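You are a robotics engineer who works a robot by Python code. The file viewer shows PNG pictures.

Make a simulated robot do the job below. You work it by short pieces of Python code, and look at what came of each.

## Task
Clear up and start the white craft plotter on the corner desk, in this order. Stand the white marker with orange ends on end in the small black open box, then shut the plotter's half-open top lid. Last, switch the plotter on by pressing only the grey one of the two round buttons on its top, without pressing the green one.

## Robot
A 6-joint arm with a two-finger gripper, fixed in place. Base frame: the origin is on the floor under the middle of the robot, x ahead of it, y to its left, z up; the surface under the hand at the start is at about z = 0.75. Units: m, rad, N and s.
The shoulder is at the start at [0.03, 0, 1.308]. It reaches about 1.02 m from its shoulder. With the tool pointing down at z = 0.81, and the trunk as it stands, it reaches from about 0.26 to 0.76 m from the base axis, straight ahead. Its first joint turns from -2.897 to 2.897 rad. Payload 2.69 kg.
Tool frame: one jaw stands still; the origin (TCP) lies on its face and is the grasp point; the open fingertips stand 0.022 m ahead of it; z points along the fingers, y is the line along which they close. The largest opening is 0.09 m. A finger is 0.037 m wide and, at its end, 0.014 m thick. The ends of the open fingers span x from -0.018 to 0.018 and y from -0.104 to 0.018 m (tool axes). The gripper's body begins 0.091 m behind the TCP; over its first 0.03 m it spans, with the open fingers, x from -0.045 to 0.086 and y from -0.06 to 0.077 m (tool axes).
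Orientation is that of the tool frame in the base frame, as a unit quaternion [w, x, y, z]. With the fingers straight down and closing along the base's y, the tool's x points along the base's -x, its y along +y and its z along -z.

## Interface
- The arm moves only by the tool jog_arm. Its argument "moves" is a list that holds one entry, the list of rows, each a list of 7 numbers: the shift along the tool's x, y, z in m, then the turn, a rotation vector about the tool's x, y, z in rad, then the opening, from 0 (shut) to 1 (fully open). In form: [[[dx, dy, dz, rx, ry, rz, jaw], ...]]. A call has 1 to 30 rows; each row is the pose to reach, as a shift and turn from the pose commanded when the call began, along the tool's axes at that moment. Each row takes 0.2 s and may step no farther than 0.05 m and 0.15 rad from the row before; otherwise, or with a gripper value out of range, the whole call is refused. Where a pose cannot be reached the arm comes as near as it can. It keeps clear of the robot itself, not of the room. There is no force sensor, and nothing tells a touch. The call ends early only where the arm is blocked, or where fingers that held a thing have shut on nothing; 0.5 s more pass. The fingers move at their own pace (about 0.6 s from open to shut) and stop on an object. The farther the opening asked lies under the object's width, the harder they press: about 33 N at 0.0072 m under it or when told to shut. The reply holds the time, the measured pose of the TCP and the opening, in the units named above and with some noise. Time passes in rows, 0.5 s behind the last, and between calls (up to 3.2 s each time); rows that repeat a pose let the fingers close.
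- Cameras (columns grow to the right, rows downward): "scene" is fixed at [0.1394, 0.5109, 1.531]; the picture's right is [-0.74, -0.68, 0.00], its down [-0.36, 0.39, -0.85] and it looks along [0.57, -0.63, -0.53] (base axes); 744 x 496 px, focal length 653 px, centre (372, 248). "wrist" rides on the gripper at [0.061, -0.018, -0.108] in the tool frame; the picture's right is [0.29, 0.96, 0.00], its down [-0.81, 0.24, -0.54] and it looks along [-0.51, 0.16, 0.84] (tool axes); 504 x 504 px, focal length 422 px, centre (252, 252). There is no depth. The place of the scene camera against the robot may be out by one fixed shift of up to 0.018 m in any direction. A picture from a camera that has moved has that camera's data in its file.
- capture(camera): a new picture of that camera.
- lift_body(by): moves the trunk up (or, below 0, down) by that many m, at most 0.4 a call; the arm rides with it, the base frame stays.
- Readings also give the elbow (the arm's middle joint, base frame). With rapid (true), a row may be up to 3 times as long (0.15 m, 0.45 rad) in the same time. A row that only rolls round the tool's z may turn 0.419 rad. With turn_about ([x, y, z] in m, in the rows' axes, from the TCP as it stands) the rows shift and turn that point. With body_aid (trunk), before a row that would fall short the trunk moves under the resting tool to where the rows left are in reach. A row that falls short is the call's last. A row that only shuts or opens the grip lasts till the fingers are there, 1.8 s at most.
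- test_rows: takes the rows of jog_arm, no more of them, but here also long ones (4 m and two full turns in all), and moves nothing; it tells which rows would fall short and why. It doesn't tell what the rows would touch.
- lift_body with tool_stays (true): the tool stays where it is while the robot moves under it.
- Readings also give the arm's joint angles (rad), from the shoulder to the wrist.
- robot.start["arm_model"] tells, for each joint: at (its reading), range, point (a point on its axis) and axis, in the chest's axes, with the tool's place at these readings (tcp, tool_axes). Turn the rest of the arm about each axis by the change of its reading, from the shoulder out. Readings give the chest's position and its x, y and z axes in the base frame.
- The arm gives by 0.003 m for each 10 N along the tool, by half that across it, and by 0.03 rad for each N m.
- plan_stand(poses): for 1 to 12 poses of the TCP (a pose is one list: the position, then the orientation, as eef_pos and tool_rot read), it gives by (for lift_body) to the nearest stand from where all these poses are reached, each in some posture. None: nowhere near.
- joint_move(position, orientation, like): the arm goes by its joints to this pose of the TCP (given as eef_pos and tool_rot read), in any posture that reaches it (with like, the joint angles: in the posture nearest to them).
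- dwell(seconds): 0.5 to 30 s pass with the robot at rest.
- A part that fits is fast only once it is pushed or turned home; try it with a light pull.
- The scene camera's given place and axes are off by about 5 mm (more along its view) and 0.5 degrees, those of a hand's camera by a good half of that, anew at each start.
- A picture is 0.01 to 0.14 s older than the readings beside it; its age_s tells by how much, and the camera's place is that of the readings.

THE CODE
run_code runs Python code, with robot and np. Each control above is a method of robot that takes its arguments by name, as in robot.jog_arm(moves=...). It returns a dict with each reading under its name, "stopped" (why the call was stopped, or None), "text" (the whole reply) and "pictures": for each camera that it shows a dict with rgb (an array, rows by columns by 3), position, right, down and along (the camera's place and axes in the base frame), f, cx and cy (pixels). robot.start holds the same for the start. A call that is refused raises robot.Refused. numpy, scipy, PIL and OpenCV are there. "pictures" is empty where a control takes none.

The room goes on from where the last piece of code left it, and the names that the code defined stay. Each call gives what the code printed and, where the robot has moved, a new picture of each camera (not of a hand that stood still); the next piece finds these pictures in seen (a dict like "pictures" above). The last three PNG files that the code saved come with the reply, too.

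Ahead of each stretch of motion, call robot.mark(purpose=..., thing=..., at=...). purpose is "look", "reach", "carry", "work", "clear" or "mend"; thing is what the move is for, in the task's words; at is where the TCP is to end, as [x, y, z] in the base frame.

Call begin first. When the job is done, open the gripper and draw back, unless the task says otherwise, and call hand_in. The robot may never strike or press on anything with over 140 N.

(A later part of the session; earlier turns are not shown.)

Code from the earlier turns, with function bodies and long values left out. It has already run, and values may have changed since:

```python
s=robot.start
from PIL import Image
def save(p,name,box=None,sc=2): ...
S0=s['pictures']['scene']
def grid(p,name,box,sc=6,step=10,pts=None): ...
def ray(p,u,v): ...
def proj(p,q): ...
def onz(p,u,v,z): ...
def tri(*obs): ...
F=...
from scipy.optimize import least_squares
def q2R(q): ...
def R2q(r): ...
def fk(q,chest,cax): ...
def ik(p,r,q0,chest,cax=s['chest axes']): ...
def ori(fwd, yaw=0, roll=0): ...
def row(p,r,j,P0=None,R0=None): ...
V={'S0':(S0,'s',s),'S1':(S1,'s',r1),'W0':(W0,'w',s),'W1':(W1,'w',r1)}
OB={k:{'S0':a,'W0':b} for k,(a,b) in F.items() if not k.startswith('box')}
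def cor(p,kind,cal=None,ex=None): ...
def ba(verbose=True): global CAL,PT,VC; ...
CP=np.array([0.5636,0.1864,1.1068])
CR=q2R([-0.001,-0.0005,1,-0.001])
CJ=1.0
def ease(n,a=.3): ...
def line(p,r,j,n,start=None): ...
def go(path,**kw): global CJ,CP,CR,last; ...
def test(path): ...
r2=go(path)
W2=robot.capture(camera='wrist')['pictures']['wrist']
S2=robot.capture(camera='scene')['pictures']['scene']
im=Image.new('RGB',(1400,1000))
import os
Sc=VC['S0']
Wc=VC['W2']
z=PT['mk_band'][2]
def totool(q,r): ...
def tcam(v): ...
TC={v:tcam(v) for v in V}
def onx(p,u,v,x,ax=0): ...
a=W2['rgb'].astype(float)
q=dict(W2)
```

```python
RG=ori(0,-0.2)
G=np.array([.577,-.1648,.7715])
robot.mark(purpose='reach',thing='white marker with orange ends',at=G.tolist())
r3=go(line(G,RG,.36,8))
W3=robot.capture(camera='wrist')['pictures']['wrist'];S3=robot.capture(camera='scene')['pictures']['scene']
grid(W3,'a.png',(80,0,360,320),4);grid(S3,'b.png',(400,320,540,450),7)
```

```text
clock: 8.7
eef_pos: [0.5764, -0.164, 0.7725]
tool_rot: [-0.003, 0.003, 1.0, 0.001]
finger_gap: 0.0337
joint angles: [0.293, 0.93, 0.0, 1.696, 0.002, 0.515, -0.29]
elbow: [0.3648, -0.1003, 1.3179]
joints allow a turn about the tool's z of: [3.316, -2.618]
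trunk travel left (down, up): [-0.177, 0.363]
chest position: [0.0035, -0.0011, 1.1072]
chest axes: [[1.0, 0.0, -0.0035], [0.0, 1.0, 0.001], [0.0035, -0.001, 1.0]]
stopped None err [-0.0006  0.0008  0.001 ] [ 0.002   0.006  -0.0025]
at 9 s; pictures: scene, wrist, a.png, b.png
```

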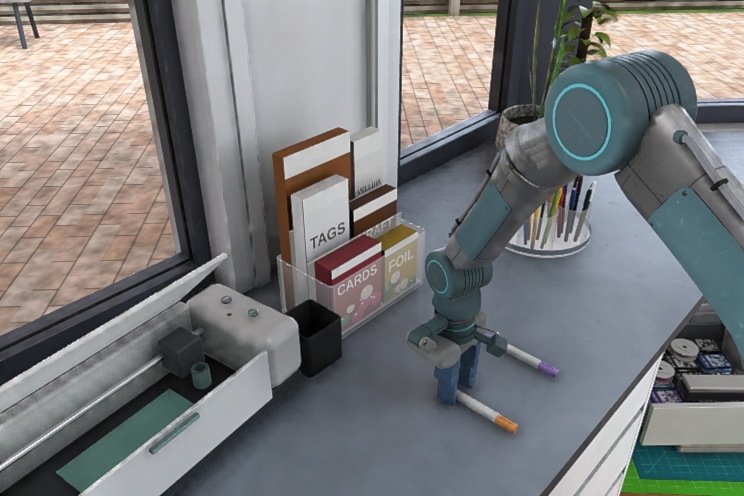

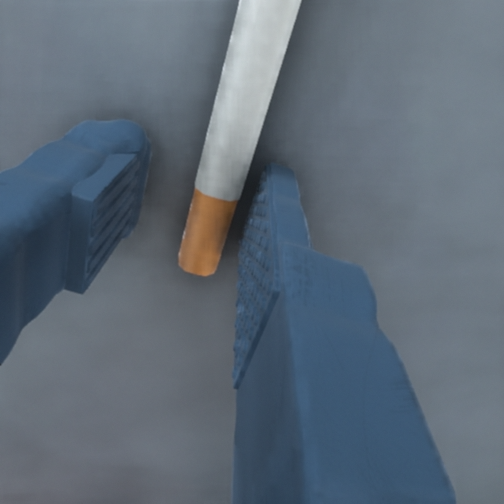

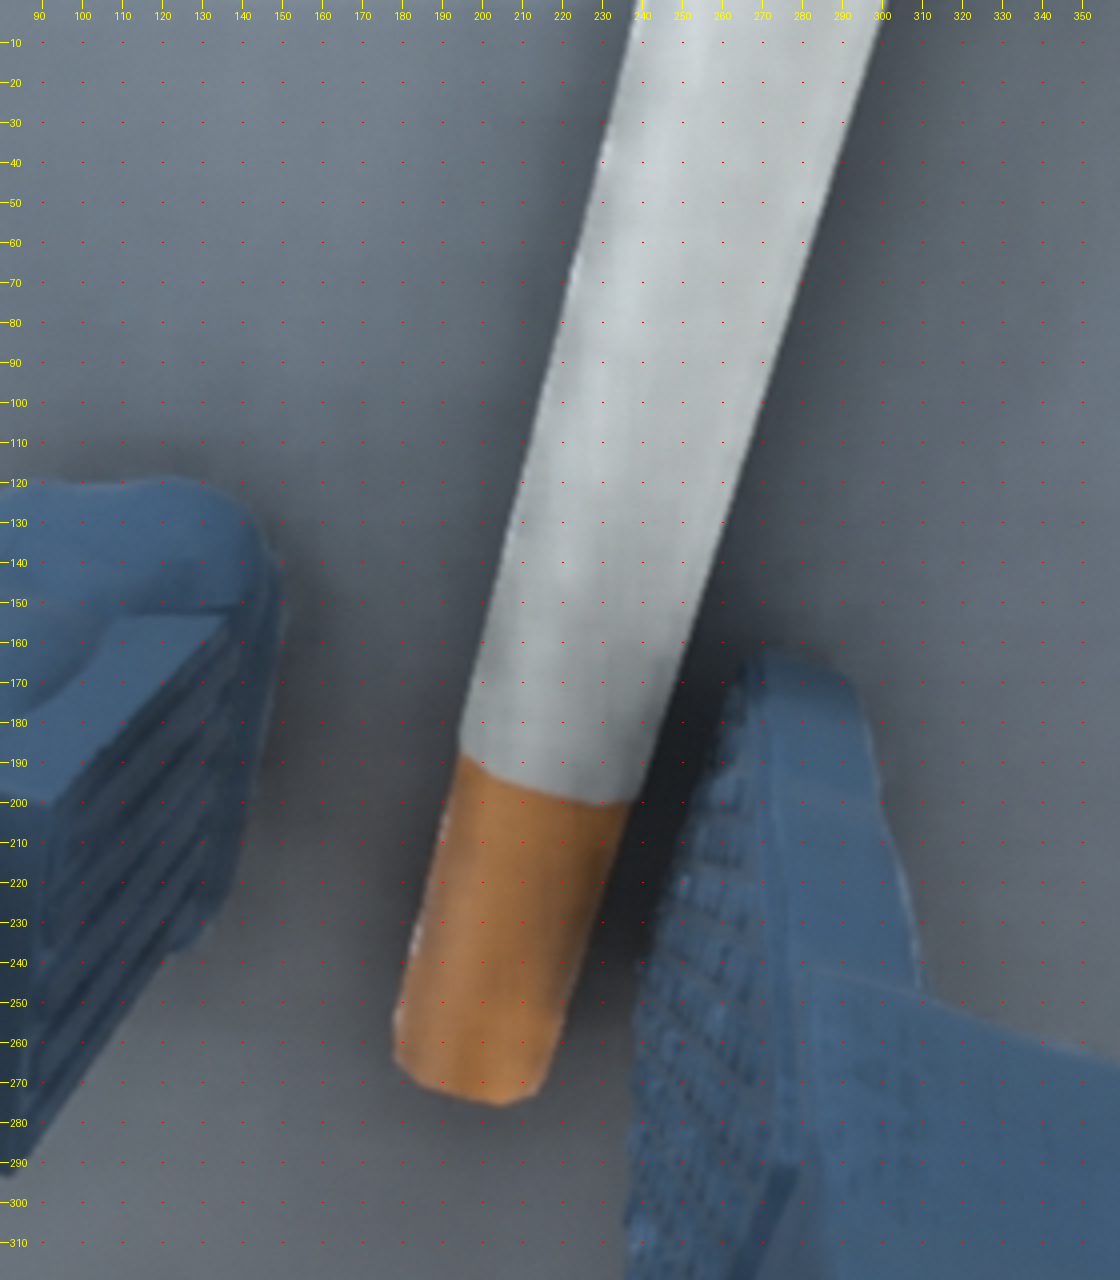

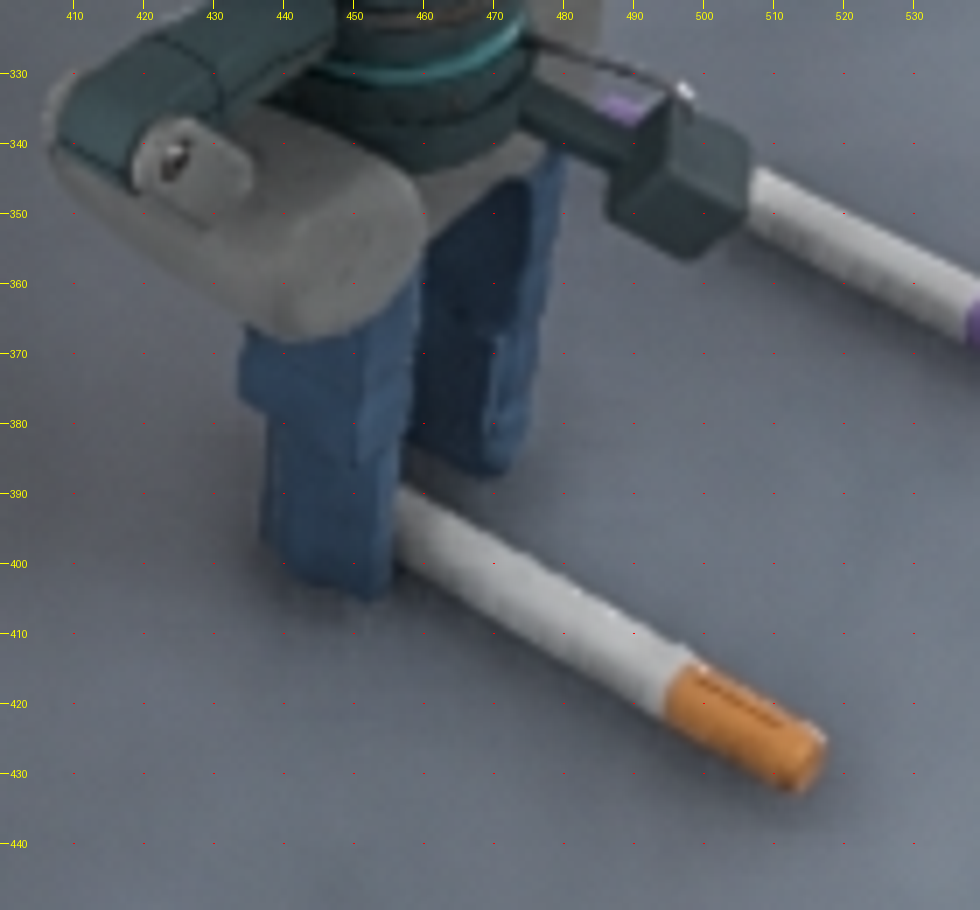

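```python
V['W3']=(W3,'w',r3);V['S3']=(S3,'s',r3)
OB['mk_band']['W3']=(216.3,193);OB['mk_end']['W3']=(196.5,267.5)
OB['T_tipin']['S3']=(455.7,402.5);OB['T_tipout']['S3']=(452,405.3);OB['T_sh']['S3']=(450.5,386)
ba(False)
for k in('mk_band','mk_end'):print(k,PT[k],totool(PT[k],r3))
T3=tcam('W3');z=totool(PT['mk_band'],r3)[2]
for uv in [(194.5,187),(238.3,199),(238,0),(301,0)]:print(onz(T3,*uv,z))
```

```text
mk_band [ 0.5717 -0.1754  0.7582] [ 0.0045 -0.0114  0.0143]
mk_end [ 0.6017 -0.1752  0.7577] [-0.0254 -0.0111  0.0147]
[ 0.0045 -0.0185  0.0143]
[ 0.0045 -0.0043  0.0143]
[ 0.0566 -0.0193  0.0143]
[ 0.0612 -0.0043  0.0143]
at 9 s; pictures: none, as the robot has not moved
```

```python
G2=G+[0,-.0036,.0004]
r4=go([(G+[0,-.002,.0004],RG,.30),(G2,RG,.22),(G2,RG,.12),(G2,RG,.04),(G2,RG,.04)])
W4=robot.capture(camera='wrist')['pictures']['wrist']
grid(W4,'a.png',(80,0,360,320),4)
# box geometry
Sc=VC['S0']
for k in F:
    if k.startswith('box'): print(k,tri((Sc,*F[k][0]),(VC['W0'],*F[k][1])))
for uv in [(307.5,339),(340.5,317),(310,299),(286,312)]:print(onz(Sc,*uv,.841))
for uv in [(52,155),(48,204),(0,140),(0,193)]:print(onz(VC['W0'],*uv,.841))
```

```text
clock: 10.4
eef_pos: [0.5765, -0.1682, 0.773]
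tool_rot: [-0.001, 0.003, 1.0, 0.0]
finger_gap: 0.0125
joint angles: [0.298, 0.929, 0.0, 1.695, -0.005, 0.518, -0.29]
elbow: [0.3637, -0.1008, 1.3206]
joints allow a turn about the tool's z of: [3.316, -2.618]
trunk travel left (down, up): [-0.177, 0.363]
chest position: [0.0034, -0.0011, 1.1072]
chest axes: [[1.0, 0.0, -0.0035], [0.0, 1.0, 0.001], [0.0035, -0.001, 1.0]]
stopped None err [-0.0005  0.0002  0.0011] [ 0.      0.002  -0.0025]
boxfrontleft_top (array([ 0.7793, -0.0405,  0.8426]), [0.0004, 0.0004])
boxFL_bot (array([ 0.7795, -0.0397,  0.7564]), [0.0014, 0.0014])
boxFR_bot (array([ 0.7791, -0.1161,  0.7564]), [0.0005, 0.0005])
[ 0.7786 -0.0402  0.841 ]
[ 0.7792 -0.1183  0.841 ]
[ 0.8567 -0.1188  0.841 ]
[ 0.8601 -0.0648  0.841 ]
[ 0.7794 -0.04    0.841 ]
[ 0.8596 -0.042   0.841 ]
[ 0.7783 -0.1097  0.841 ]
[ 0.8618 -0.1108  0.841 ]
at 10 s; pictures: scene, wrist, a.png
```

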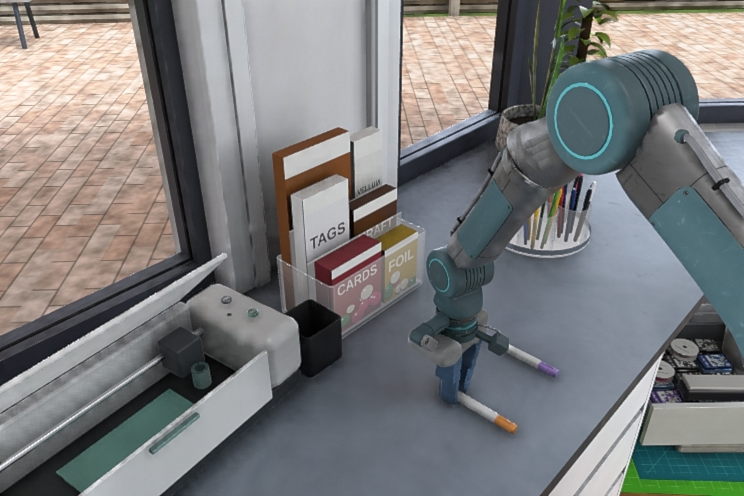

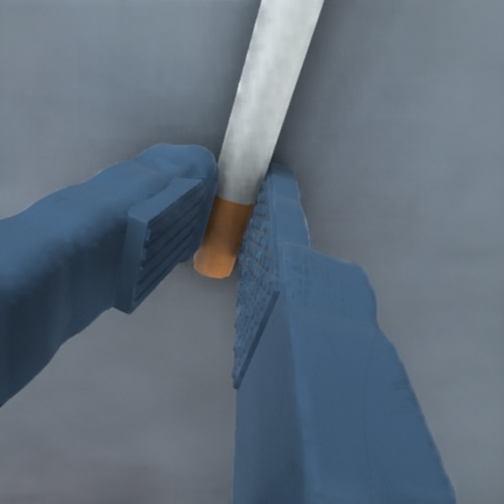

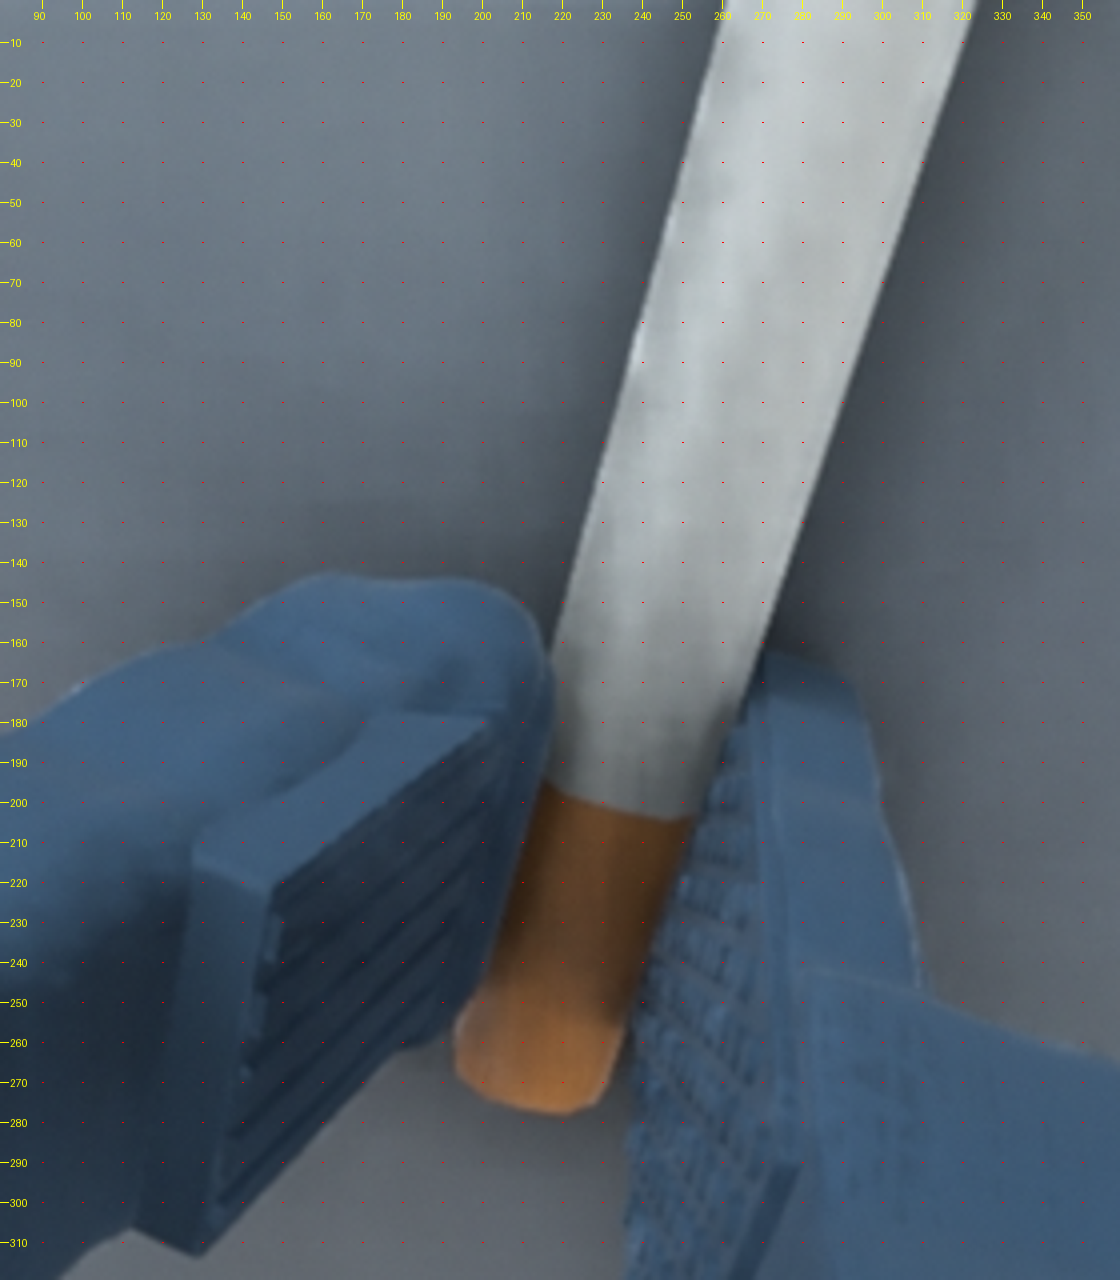

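```python
from math import comb
def bez(Ps,u):
    n=len(Ps)-1;return sum(comb(n,i)*u**i*(1-u)**(n-i)*np.array(Ps[i]) for i in range(n+1))
def ss(u,a,b): t=np.clip((u-a)/(b-a),0,1);return t*t*(3-2*t)
def planar(p,pitch,q7,q0,rd):
    # pose with the forearm roll at 0, so that the wrist passes its straight place without a flip
    def Q(x): return np.array([x[0],x[1],0,x[2],0,x[3],q7])
    def f(x):
        pp,rr=fk(Q(x),rd['chest position'],rd['chest axes'])
        return np.r_[pp-p,x[1]+x[2]+x[3]-np.radians(180-pitch)]
    o=least_squares(f,np.array(q0)[[0,1,3,5]]);q=Q(o.x)
    return q,fk(q,rd['chest position'],rd['chest axes'])[1]
BOX=np.array([.819,-.0795]);RB=ori(90,-5.5)
MK=np.array([0,-.0065,.0148])
A=np.r_[BOX,.99]-RB.apply(MK)
Ps=[CP,CP+[0,0,.17],[.64,-.10,1.02],A]
path=[];q=r4['joint angles']
for u in ease(20,.25):
    p=bez(Ps,u);w=np.interp(u,np.linspace(.06,.97,41),np.r_[0,ease(40,.2)])
    q,rr=planar(p,90*w,-.29*(1-w),q,r4)
    if u<.06: rr=CR
    path.append((p,rr,CJ));print(round(u,2),p,q,p+rr.apply([.12,-.0065,.0148]))
print((path[-1][1]*RB.inv()).as_rotvec())
path[-1]=(A,RB,CJ)
def steps(path):
    pp=[(CP,CR,CJ)]+path
    return max(np.linalg.norm(a[0]-b[0]) for a,b in zip(pp,pp[1:])),max((a[1].inv()*b[1]).magnitude() for a,b in zip(pp,pp[1:]))
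print(steps(path));test(path+[(A-[0,0,.11],RB,CJ)])
```

```text
0.01 [ 0.577  -0.1684  0.7768] [ 0.2956  0.9308  0.      1.6804  0.      0.5303 -0.29  ] [ 0.457  -0.1745  0.762 ]
0.04 [ 0.5773 -0.1681  0.7906] [ 0.295   0.904   0.      1.6876  0.      0.5501 -0.29  ] [ 0.4572 -0.1742  0.7758]
0.08 [ 0.5782 -0.1671  0.8111] [ 0.2928  0.8637  0.      1.6981  0.      0.5757 -0.2892] [ 0.4583 -0.1732  0.7959]
0.13 [ 0.5805 -0.1649  0.8355] [ 0.2879  0.8041  0.      1.7383  0.      0.5512 -0.2811] [ 0.4613 -0.1708  0.8154]
0.19 [ 0.5845 -0.1614  0.8607] [ 0.28    0.7301  0.      1.812   0.      0.4576 -0.2638] [ 0.4675 -0.1668  0.8299]
0.26 [ 0.59   -0.1568  0.8841] [ 0.2697  0.6587  0.      1.896   0.      0.3243 -0.2415] [ 0.4774 -0.1619  0.84  ]
0.32 [ 0.5972 -0.1512  0.9053] [ 0.2572  0.6007  0.      1.97    0.      0.1849 -0.2187] [ 0.4907 -0.1566  0.8481]
0.38 [ 0.6061 -0.1449  0.9244] [ 0.2431  0.5578  0.      2.0325  0.      0.0419 -0.196 ] [ 0.5073 -0.1509  0.8548]
0.44 [ 0.6168 -0.138   0.9413] [ 0.2276  0.5311  0.      2.0834  0.     -0.1057 -0.1732] [ 0.5271 -0.1449  0.8602]
0.5 [ 0.6292 -0.1306  0.956 ] [ 0.2113  0.5217  0.      2.1219  0.     -0.2582 -0.1504] [ 0.5502 -0.1385  0.8645]
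0.56 [ 0.6435 -0.1229  0.9685] [ 0.1944  0.5302  0.      2.1468  0.     -0.415  -0.1276] [ 0.5765 -0.1317  0.868 ]
0.62 [ 0.6596 -0.115   0.9786] [ 0.1774  0.5567  0.      2.1562  0.     -0.5744 -0.1048] [ 0.6057 -0.1245  0.8706]
0.68 [ 0.6777 -0.1071  0.9865] [ 0.1607  0.6006  0.      2.1479  0.     -0.7333 -0.082 ] [ 0.6377 -0.117   0.8727]
0.74 [ 0.6979 -0.0994  0.9921] [ 0.1446  0.6603  0.      2.1194  0.     -0.888  -0.0593] [ 0.6725 -0.1092  0.8741]
0.81 [ 0.7201 -0.0919  0.9954] [ 0.1293  0.7338  0.      2.0682  0.     -1.0335 -0.0365] [ 0.7097 -0.1013  0.8751]
0.87 [ 0.744  -0.0849  0.9963] [ 0.1154  0.8115  0.      1.9943  0.     -1.1464 -0.0164] [ 0.747  -0.0936  0.8755]
0.92 [ 0.7673 -0.0791  0.9951] [ 0.1041  0.8733  0.      1.9123  0.     -1.193  -0.004 ] [ 0.7786 -0.0871  0.8748]
0.96 [ 0.787  -0.0749  0.9929] [ 0.0959  0.9107  0.      1.8427  0.     -1.1812 -0.0002] [ 0.8009 -0.0826  0.8728]
0.99 [ 0.8003 -0.0724  0.9908] [ 0.091   0.9312  0.      1.7962  0.     -1.1566 -0.    ] [ 0.8143 -0.08    0.8708]
1.0 [ 0.8049 -0.0716  0.99  ] [ 0.0894  0.9385  0.      1.7796  0.     -1.1473 -0.    ] [ 0.819  -0.0792  0.87  ]
[0.0018 0.0005 0.0064]
(np.float64(0.025668459007905806), 0.12546548845825786)
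every row is in reach
at 10 s; pictures: scene, wrist
```

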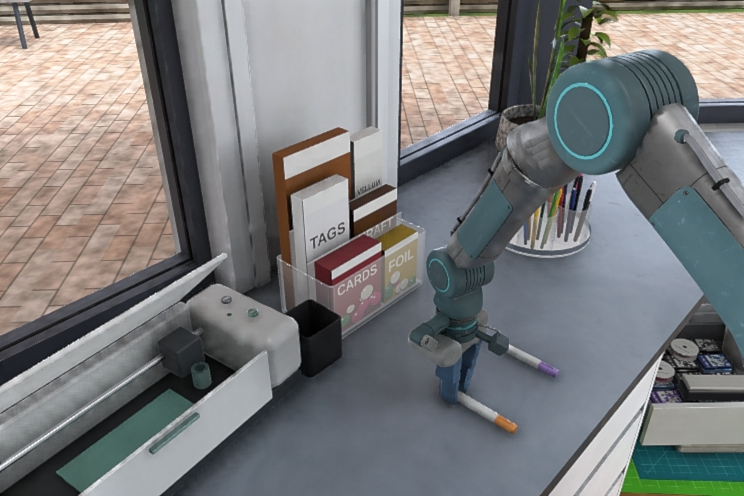

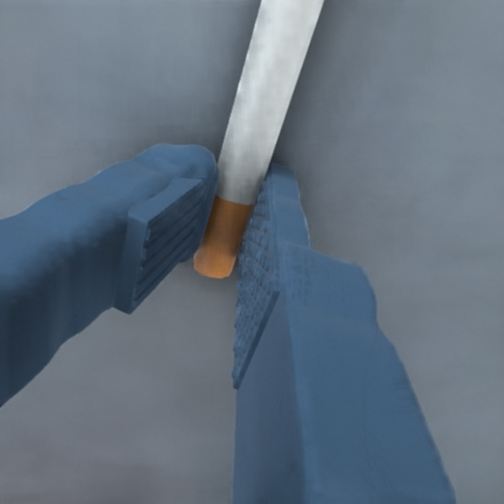

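```python
robot.mark(purpose='carry',thing='white marker with orange ends, into the small black open box',at=[float(A[0]),float(A[1]),0.874])
r5=go(path)
W5=robot.capture(camera='wrist')['pictures']['wrist'];S5=robot.capture(camera='scene')['pictures']['scene']
def w(r,v): return np.array(r['eef_pos'])+q2R(r['tool_rot']).apply(v)
grid(cor(S5,'s'),'a.png',(240,170,420,390),6,pts=[w(r5,MK+[x,0,0]) for x in(-.0254,.0045,.12)]+[np.r_[BOX,.841]])
```

```text
clock: 14.8
eef_pos: [0.8045, -0.0705, 0.991]
tool_rot: [0.708, 0.035, 0.705, -0.033]
finger_gap: 0.0125
joint angles: [0.087, 0.927, 0.0, 1.796, 0.01, -1.161, -0.002]
elbow: [0.3788, -0.0316, 1.3201]
joints allow a turn about the tool's z of: [2.967, -2.967]
trunk travel left (down, up): [-0.177, 0.363]
chest position: [0.0038, -0.0004, 1.1072]
chest axes: [[1.0, 0.0, -0.0038], [0.0, 1.0, 0.0003], [0.0038, -0.0003, 1.0]]
stopped None err [-0.0004  0.0011  0.001 ] [ 0.0026 -0.0044 -0.0002]
at 15 s; pictures: scene, wrist, a.png
```

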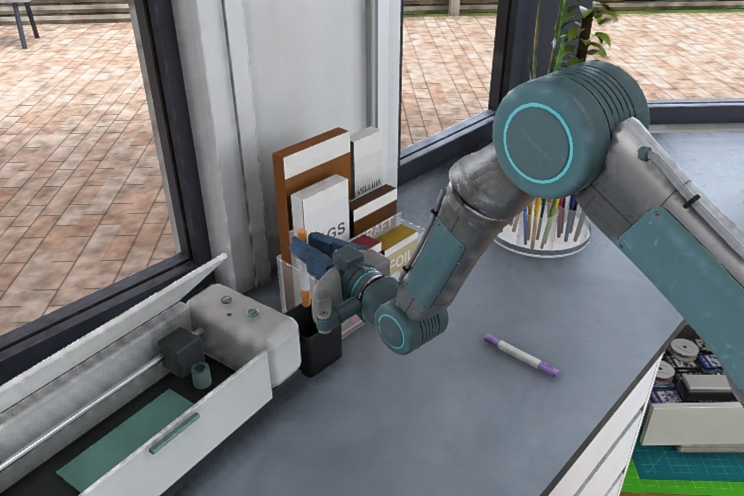

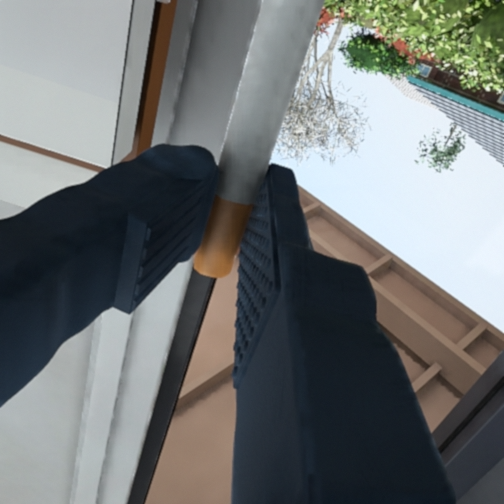

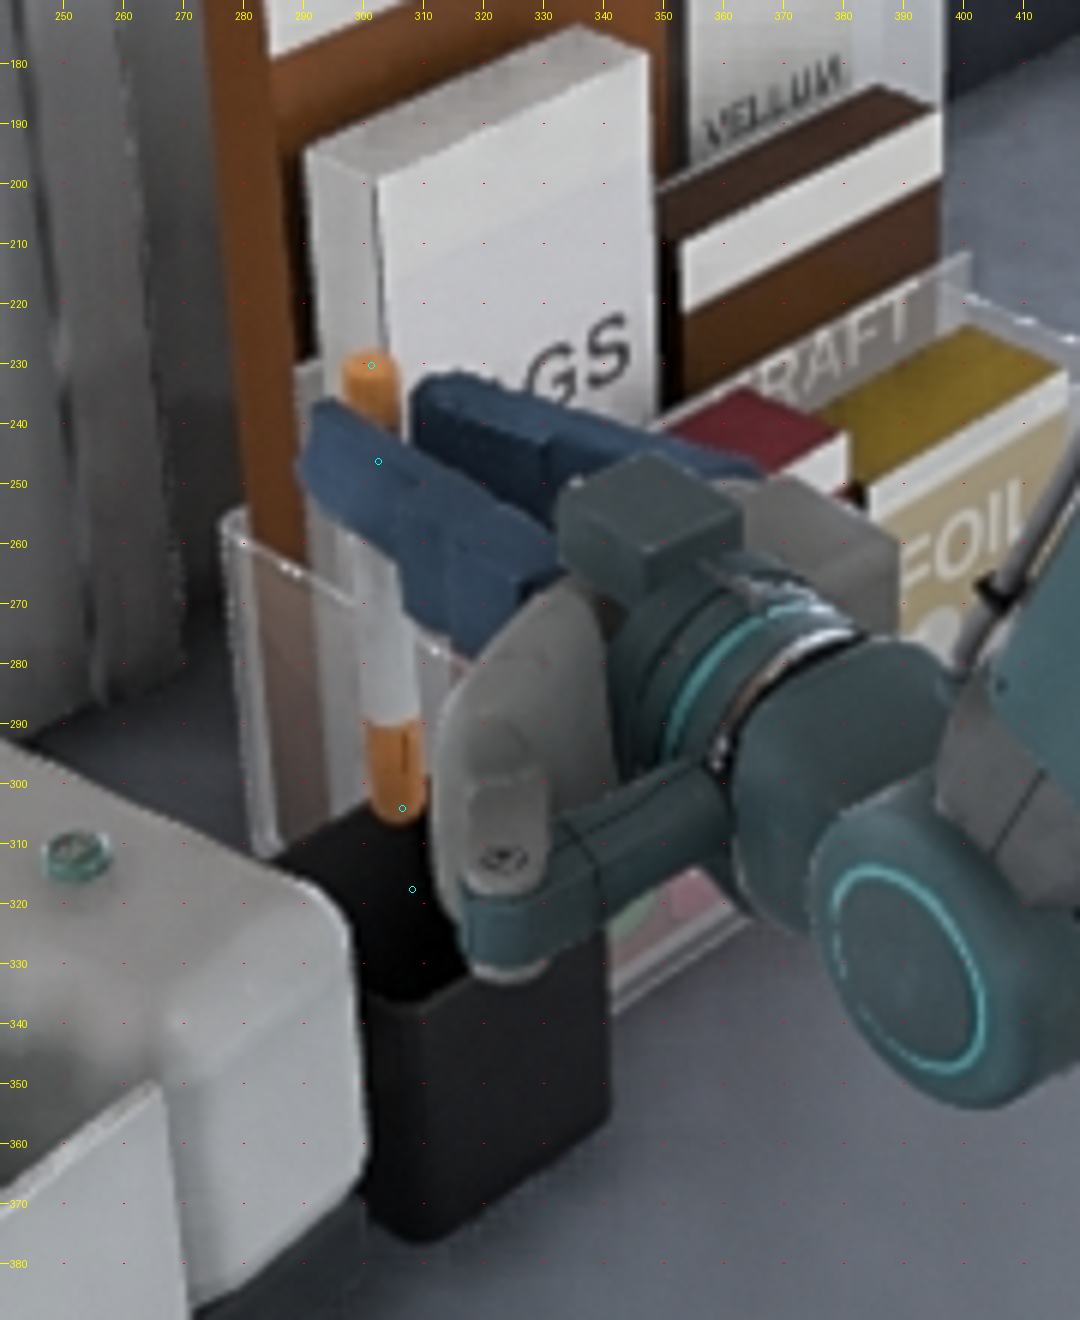

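```python
B=np.array([A[0],A[1]-.0007,.8735])
r6=go(line(B,RB,CJ,9))
W6=robot.capture(camera='wrist')['pictures']['wrist'];S6=robot.capture(camera='scene')['pictures']['scene']
grid(cor(S6,'s'),'a.png',(240,240,420,420),6,pts=[w(r6,MK+[x,0,0]) for x in(-.0254,.0045,.12)]+[np.r_[BOX,.841]])
grid(W6,'b.png',(80,0,360,320),4)
print(w(r6,MK+[.12,0,0]))
```

```text
clock: 16.9
eef_pos: [0.8041, -0.0723, 0.8754]
tool_rot: [0.709, 0.036, 0.704, -0.034]
finger_gap: 0.0125
joint angles: [0.091, 1.187, 0.0, 1.665, 0.007, -1.29, 0.0]
elbow: [0.4203, -0.0351, 1.2233]
joints allow a turn about the tool's z of: [2.967, -2.967]
trunk travel left (down, up): [-0.177, 0.363]
chest position: [0.0039, -0.0021, 1.1086]
chest axes: [[1.0, 0.0, -0.0039], [0.0, 1.0, 0.0003], [0.0039, -0.0003, 1.0]]
stopped None err [-0.0008  0.      0.0019] [ 0.0025 -0.0072 -0.003 ]
[ 0.819  -0.0799  0.7555]
at 17 s; pictures: scene, wrist, a.png, b.png
```

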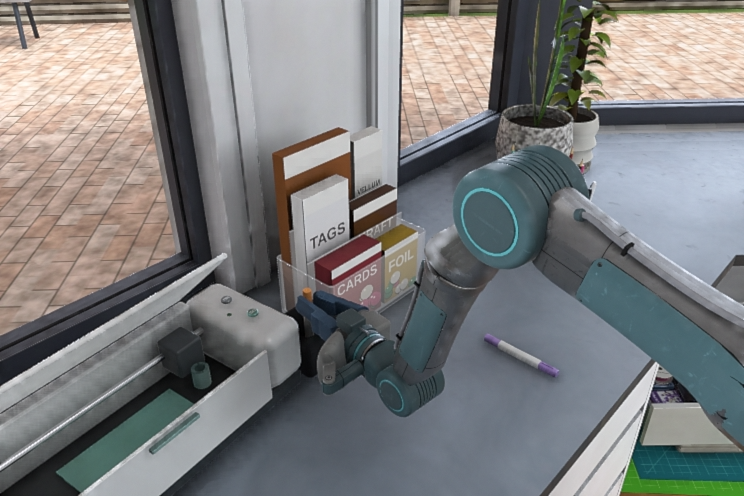

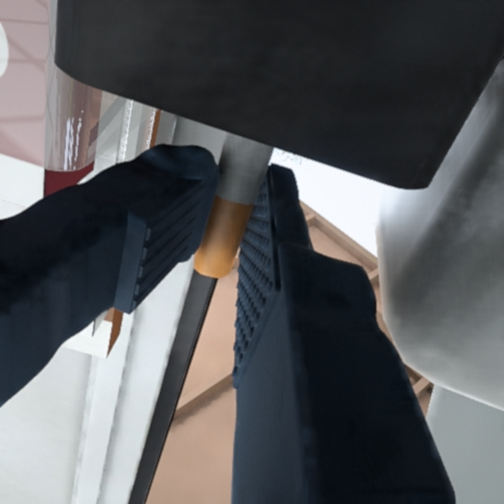

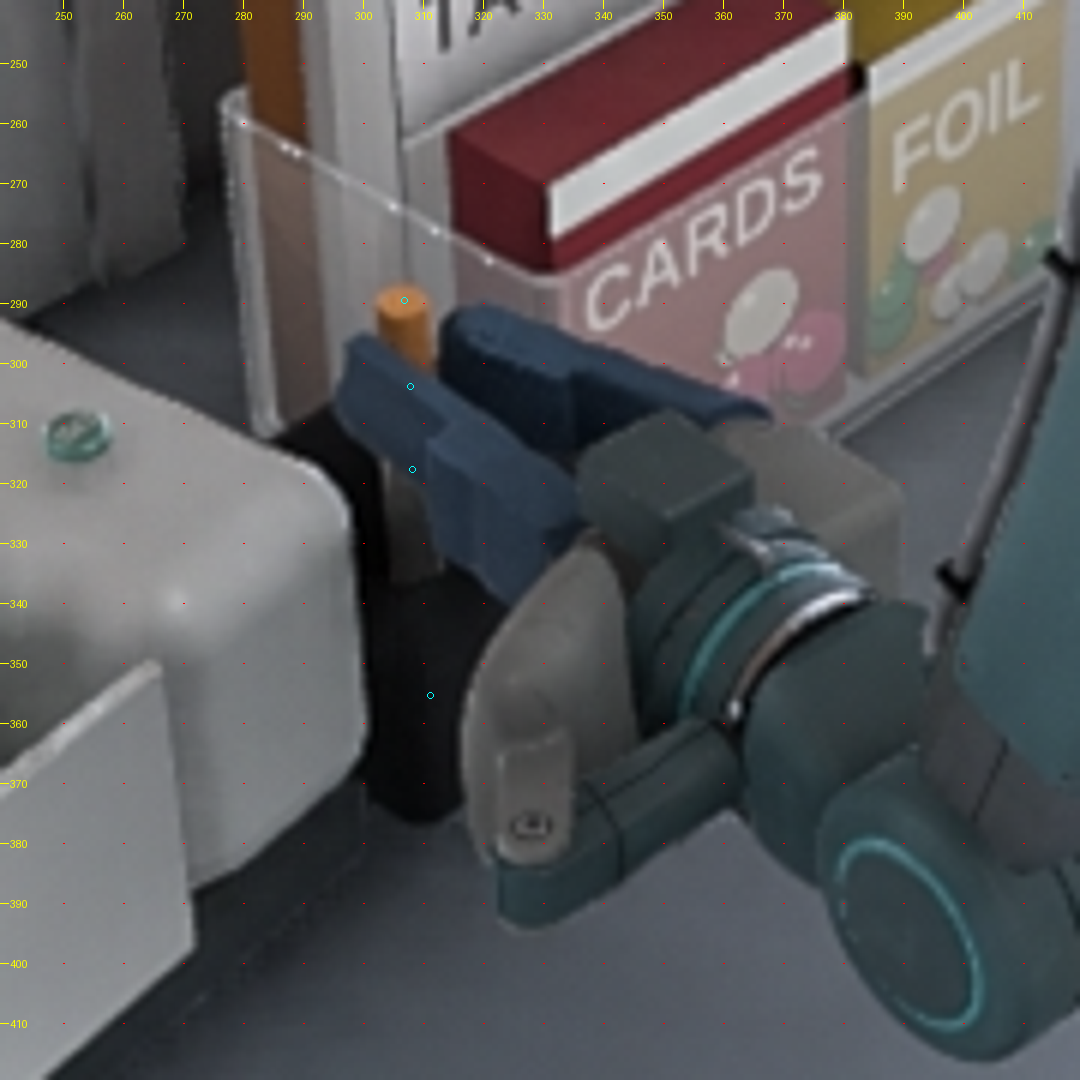

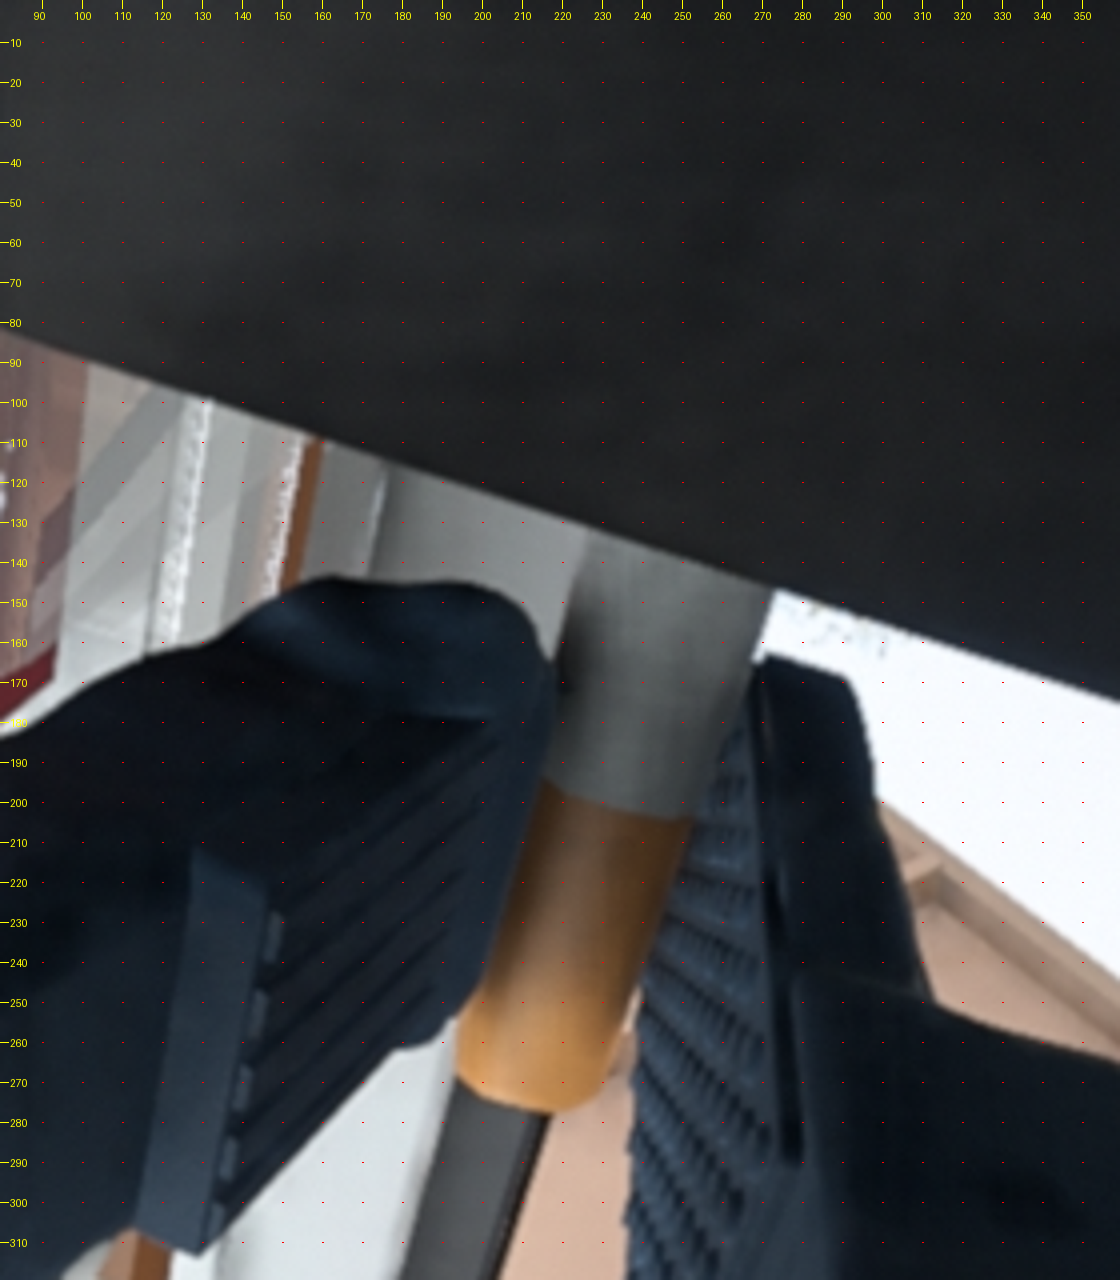

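```python
B2=B-[0,0,.0012]
side=RB.apply([0,.004,0]);back=RB.apply([0,0,-.06])
E=B2+side+back+[0,0,.012]
robot.mark(purpose='clear',thing='white marker with orange ends',at=E.tolist())
path=[(B2,RB,.04),(B2,RB,.14),(B2,RB,.22),(B2+side*.4,RB,.30),(B2+side,RB,.34)]
path+=[(B2+side+back*u+np.array([0,0,.012])*u*u,RB,.34) for u in ease(5)]
r7=go(path)
W7=robot.capture(camera='wrist')['pictures']['wrist'];S7=robot.capture(camera='scene')['pictures']['scene']
grid(cor(S7,'s'),'a.png',(240,240,420,420),6)
O=PT['doortop'].copy();el=PT['doortopL']-O;el[2]=0;Lw=np.linalg.norm(el);el/=Lw;ed=np.array([el[1],-el[0],0]);O[2]=0
def pl(q): return np.array([(q-O)@ed,(q-O)@el,q[2]])
def onl(p,u,v,l):
    o,d=ray(p,u,v);return pl(o+d*(l-(o-O)@el)/(d@el))
print(O,el,Lw,np.degrees(np.arctan2(ed[1],ed[0])))
for k in('lidcorner','doortop','grey','green','led'):print(k,pl(PT[k]))
print('hinge',onl(VC['W0'],111,300.5,0),onl(VC['W1'],62,402,0),onl(VC['S0'],180,301,0),onl(VC['W1'],0,427.5,0),onl(VC['S0'],200,282,0))
print('backwall',onl(VC['W1'],60,387,0),onl(VC['S0'],187.5,306,0),'left corner',onl(VC['W0'],390,320,Lw))
```

```text
clock: 19.3
eef_pos: [0.7452, -0.0632, 0.8873]
tool_rot: [0.706, 0.036, 0.706, -0.034]
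finger_gap: 0.031
joint angles: [0.082, 1.11, 0.0, 1.88, 0.016, -1.422, 0.002]
elbow: [0.4101, -0.0304, 1.2511]
joints allow a turn about the tool's z of: [2.967, -2.967]
trunk travel left (down, up): [-0.177, 0.363]
chest position: [0.0036, -0.0021, 1.1086]
chest axes: [[1.0, 0.0, -0.0036], [0.0, 1.0, 0.0003], [0.0036, -0.0003, 1.0]]
stopped None err [-0.0004 -0.0006  0.003 ] [ 0.0028 -0.0001 -0.0031]
[0.7648 0.056  0.    ] [-0.1246  0.9922  0.    ] 0.3630107446031379 7.160216735977913
lidcorner [0.0588 0.0005 1.0363]
doortop [0.     0.     0.8867]
grey [ 0.129  -0.0461  0.9014]
green [ 0.0696 -0.0468  0.9009]
led [ 0.0995 -0.0235  0.8965]
hinge [ 0.2028 -0.      0.9   ] [0.1899 0.     0.9006] [ 0.1877 -0.      0.8997] [0.0792 0.     1.0099] [ 0.1267 -0.      0.962 ]
backwall [0.1627 0.     0.9017] [ 0.1702 -0.      0.897 ] left corner [0.0563 0.363  1.038 ]
at 19 s; pictures: scene, wrist, a.png
```

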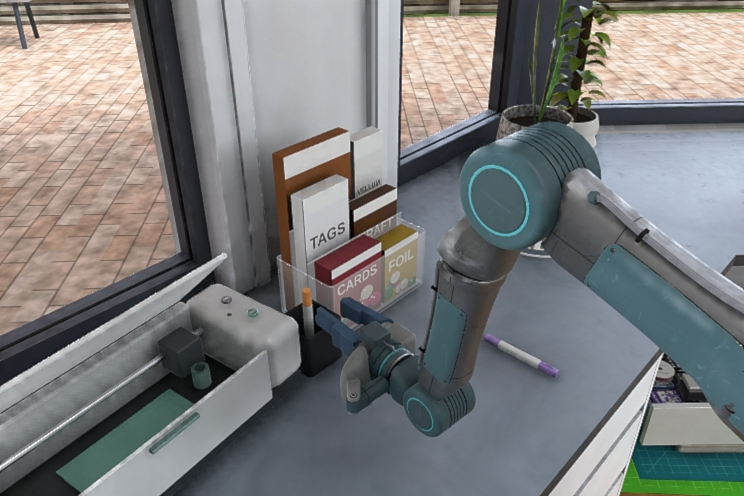

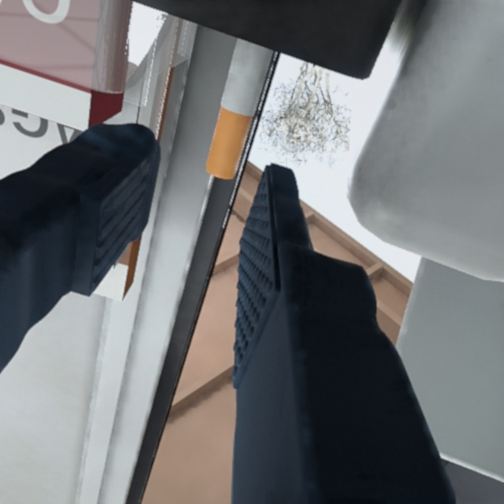

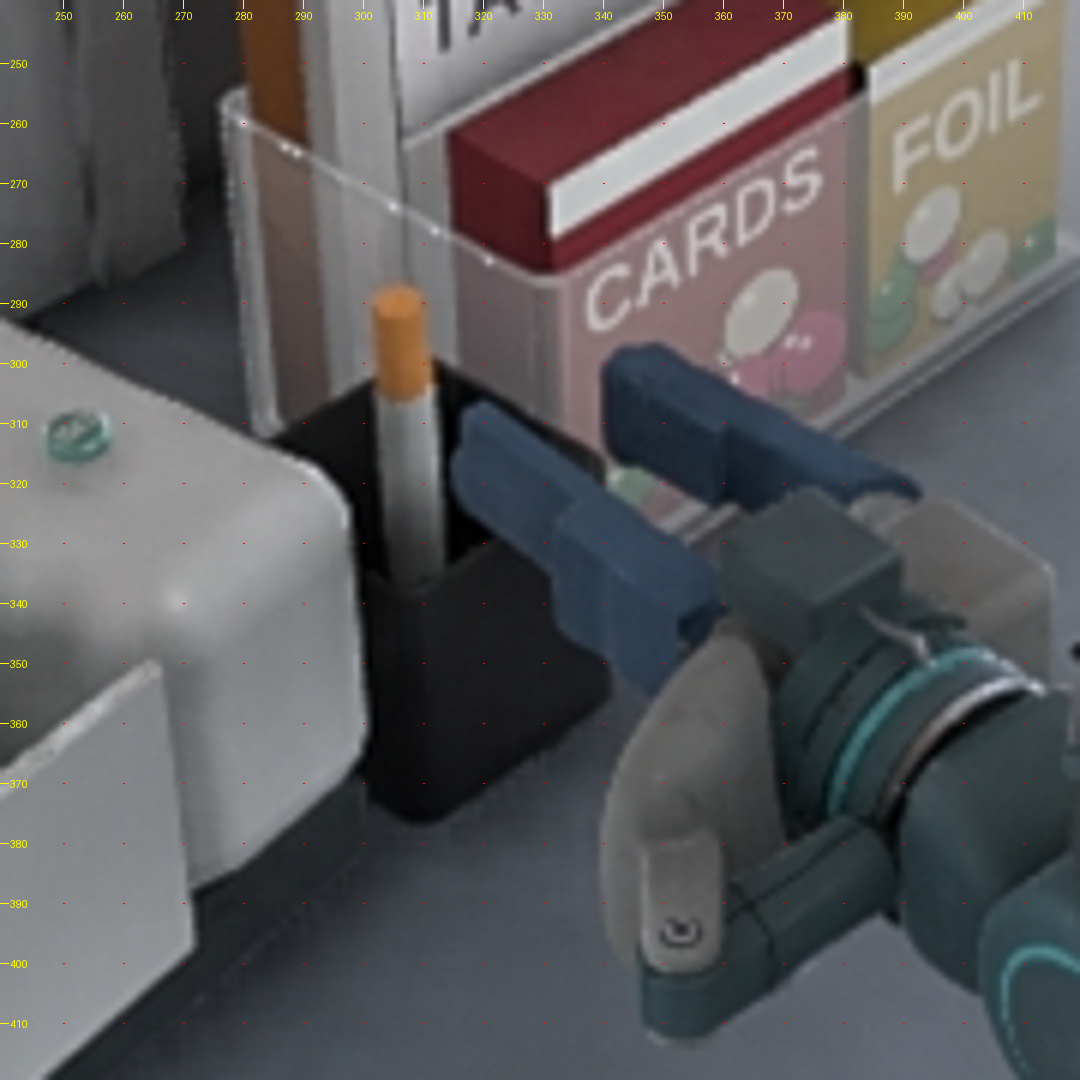

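```python
def wp(d,l,z): return O+ed*d+el*l+np.array([0,0,z])
TIP=np.array([.016,.004,.022]);LL=.14
RL=ori(28,10)
PL=wp(.084,LL,1.062)-RL.apply(TIP)
qL,e=ik(PL,RL,s['joint angles'],r7['chest position'],r7['chest axes']);print(PL,qL,e)
qq,RLp=planar(PL,28,.1,qL,r7);print(qq,(RLp*RL.inv()).as_rotvec(),RLp.as_matrix())
RL=RLp;PL=wp(.084,LL,1.062)-RL.apply(TIP)
Ps=[CP,[.725,-.062,1.03],[.76,.17,1.13],PL]
path=[];q=r7['joint angles']
HP=[(x,y,z) for x in(-.018,.018) for y in(-.045,.014) for z in(.022,0)]+[(x,y,z) for x in(-.018,.018) for y in(-.06,.03) for z in(-.03,-.06,-.09)]+[(x,y,z) for x in(-.045,.02,.086) for y in(-.06,0,.1) for z in(-.091,-.13)]
def clear(p,rr):
    m=9
    for h in HP:
        d,l,z=pl(p+rr.apply(h))
        a=np.linalg.norm([max(-d,0,d-.2),max(-.09-l,0,l-.45),max(z-.9,0)])
        t=np.clip((.192-d)*.695+(z-.897)*.719,0,.197)
        b=np.linalg.norm([d-(.192-.695*t),z-(.897+.719*t),max(-l,0)])
        m=min(m,a,b)
    return round(m,3)
for u in ease(17,.25):
    p=bez(Ps,u);w_=np.interp(u,np.linspace(.03,1,41),np.r_[0,ease(40,.15)])
    q,rr=planar(p,90-62*w_,.1*w_,q,r7)
    path.append((p,rr,.34*(1-ss(u,.15,.6))));print(round(u,2),p,q,clear(p,rr))
print(steps(path));test(path+[(wp(.084,LL,1.02)-RL.apply(TIP),RL,0),(wp(.03,LL,.9)-RL.apply(TIP),RL,0)])
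```

```text
[0.8351 0.2021 1.0889] [-0.2618  0.9091  0.      0.8413 -0.0535  0.9044  0.1095] 0.0
[-0.2497  0.9078  0.      0.8437  0.      0.9014  0.1   ] [ 0.0471  0.0105 -0.0132] [[-0.8762 -0.1604  0.4544]
 [-0.1197  0.9859  0.1171]
 [-0.4667  0.0482 -0.8831]]
0.01 [ 0.7448 -0.0624  0.8901] [ 0.0829  1.1106  0.      1.8712  0.     -1.411   0.    ] 0.019
0.05 [ 0.7428 -0.0607  0.9062] [ 0.0807  1.0688  0.      1.9011  0.     -1.3957  0.0003] 0.018
0.11 [ 0.7408 -0.0548  0.9298] [ 0.0726  0.9907  0.      1.9477  0.     -1.3282  0.0036] 0.019
0.18 [ 0.7398 -0.043   0.9568] [ 0.056   0.8828  0.      1.9933  0.     -1.1874  0.0109] 0.04
0.25 [ 0.7403 -0.0259  0.9831] [ 0.032   0.7766  0.      2.0148  0.     -1.0127  0.0192] 0.063
0.32 [ 0.7424 -0.0049  1.0072] [ 0.0025  0.6861  0.      2.0082  0.     -0.8255  0.0275] 0.077
0.39 [0.7461 0.0189 1.029 ] [-0.0308  0.6155  0.      1.9744  0.     -0.6312  0.0359] 0.055
0.46 [0.7513 0.0446 1.0481] [-0.0662  0.5677  0.      1.9154  0.     -0.4343  0.0442] 0.044
0.54 [0.7581 0.0713 1.0645] [-0.1019  0.5441  0.      1.8331  0.     -0.2384  0.0525] 0.043
0.61 [0.7663 0.0979 1.0779] [-0.1365  0.5445  0.      1.7294  0.     -0.0451  0.0608] 0.043
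0.68 [0.7759 0.1236 1.0881] [-0.1684  0.5679  0.      1.6055  0.      0.1454  0.0691] 0.037
0.75 [0.7869 0.1473 1.0948] [-0.1963  0.6134  0.      1.4612  0.      0.3342  0.0774] 0.032
0.82 [0.7993 0.1681 1.0979] [-0.2191  0.6807  0.      1.2943  0.      0.5237  0.0858] 0.029
0.89 [0.8124 0.1844 1.0972] [-0.2354  0.7663  0.      1.1094  0.      0.7073  0.0935] 0.029
0.95 [0.8242 0.1947 1.0939] [-0.2441  0.846   0.      0.9531  0.      0.8369  0.0984] 0.031
0.99 [0.8324 0.1995 1.0902] [-0.2474  0.8926  0.      0.8699  0.      0.8883  0.0998] 0.034
1.0 [0.8353 0.2008 1.0887] [-0.2481  0.9075  0.      0.845   0.      0.9005  0.1   ] 0.035
(np.float64(0.03251227515642452), 0.09577674601700611)
every row is in reach
at 19 s; pictures: scene, wrist
```

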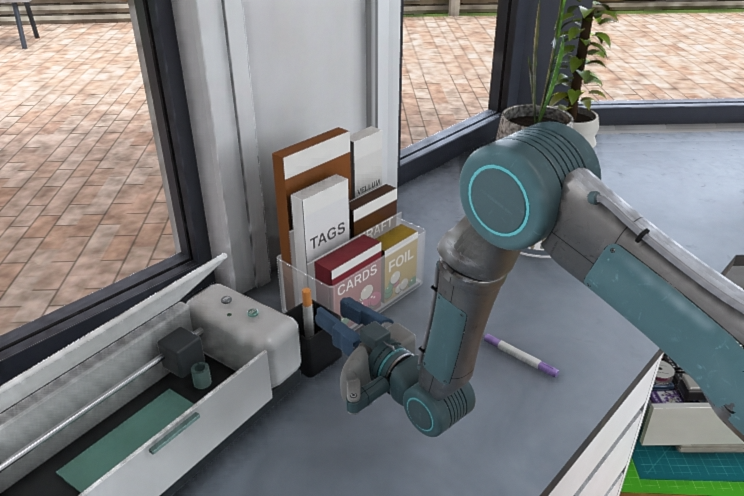

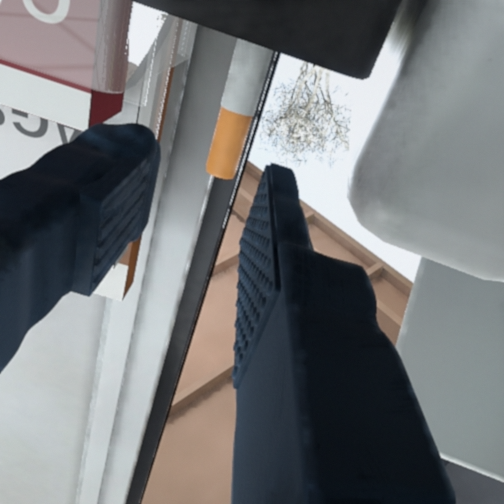

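```python
robot.mark(purpose='reach',thing="plotter's half-open top lid",at=path[-1][0].tolist())
r8=go(path)
W8=robot.capture(camera='wrist')['pictures']['wrist'];S8=robot.capture(camera='scene')['pictures']['scene']
grid(cor(S8,'s'),'a.png',(20,180,340,440),4,pts=[w(r8,TIP),wp(.058,LL,1.037),wp(.084,LL,1.018)])
grid(cor(W8,'w'),'b.png',(0,0,504,504),2,step=50,pts=[wp(.058,l,1.037) for l in(.05,.1,.14,.2)]+[wp(.195,l,.9) for l in(0,.05,.1,.14,.2,.3)])
```

```text
clock: 23.9
eef_pos: [0.8329, 0.201, 1.0898]
tool_rot: [0.239, -0.072, 0.967, 0.044]
finger_gap: 0.0
joint angles: [-0.243, 0.873, 0.0, 0.897, 0.009, 0.876, 0.091]
elbow: [0.3554, 0.0796, 1.3383]
joints allow a turn about the tool's z of: [2.793, -2.967]
trunk travel left (down, up): [-0.177, 0.363]
chest position: [0.0051, 0.0008, 1.1086]
chest axes: [[1.0, 0.0, -0.0039], [0.0, 1.0, -0.0008], [0.0039, 0.0008, 1.0]]
stopped None err [-0.0024  0.0002  0.0011] [ 0.0029 -0.002   0.0015]
at 24 s; pictures: scene, wrist, a.png, b.png
```

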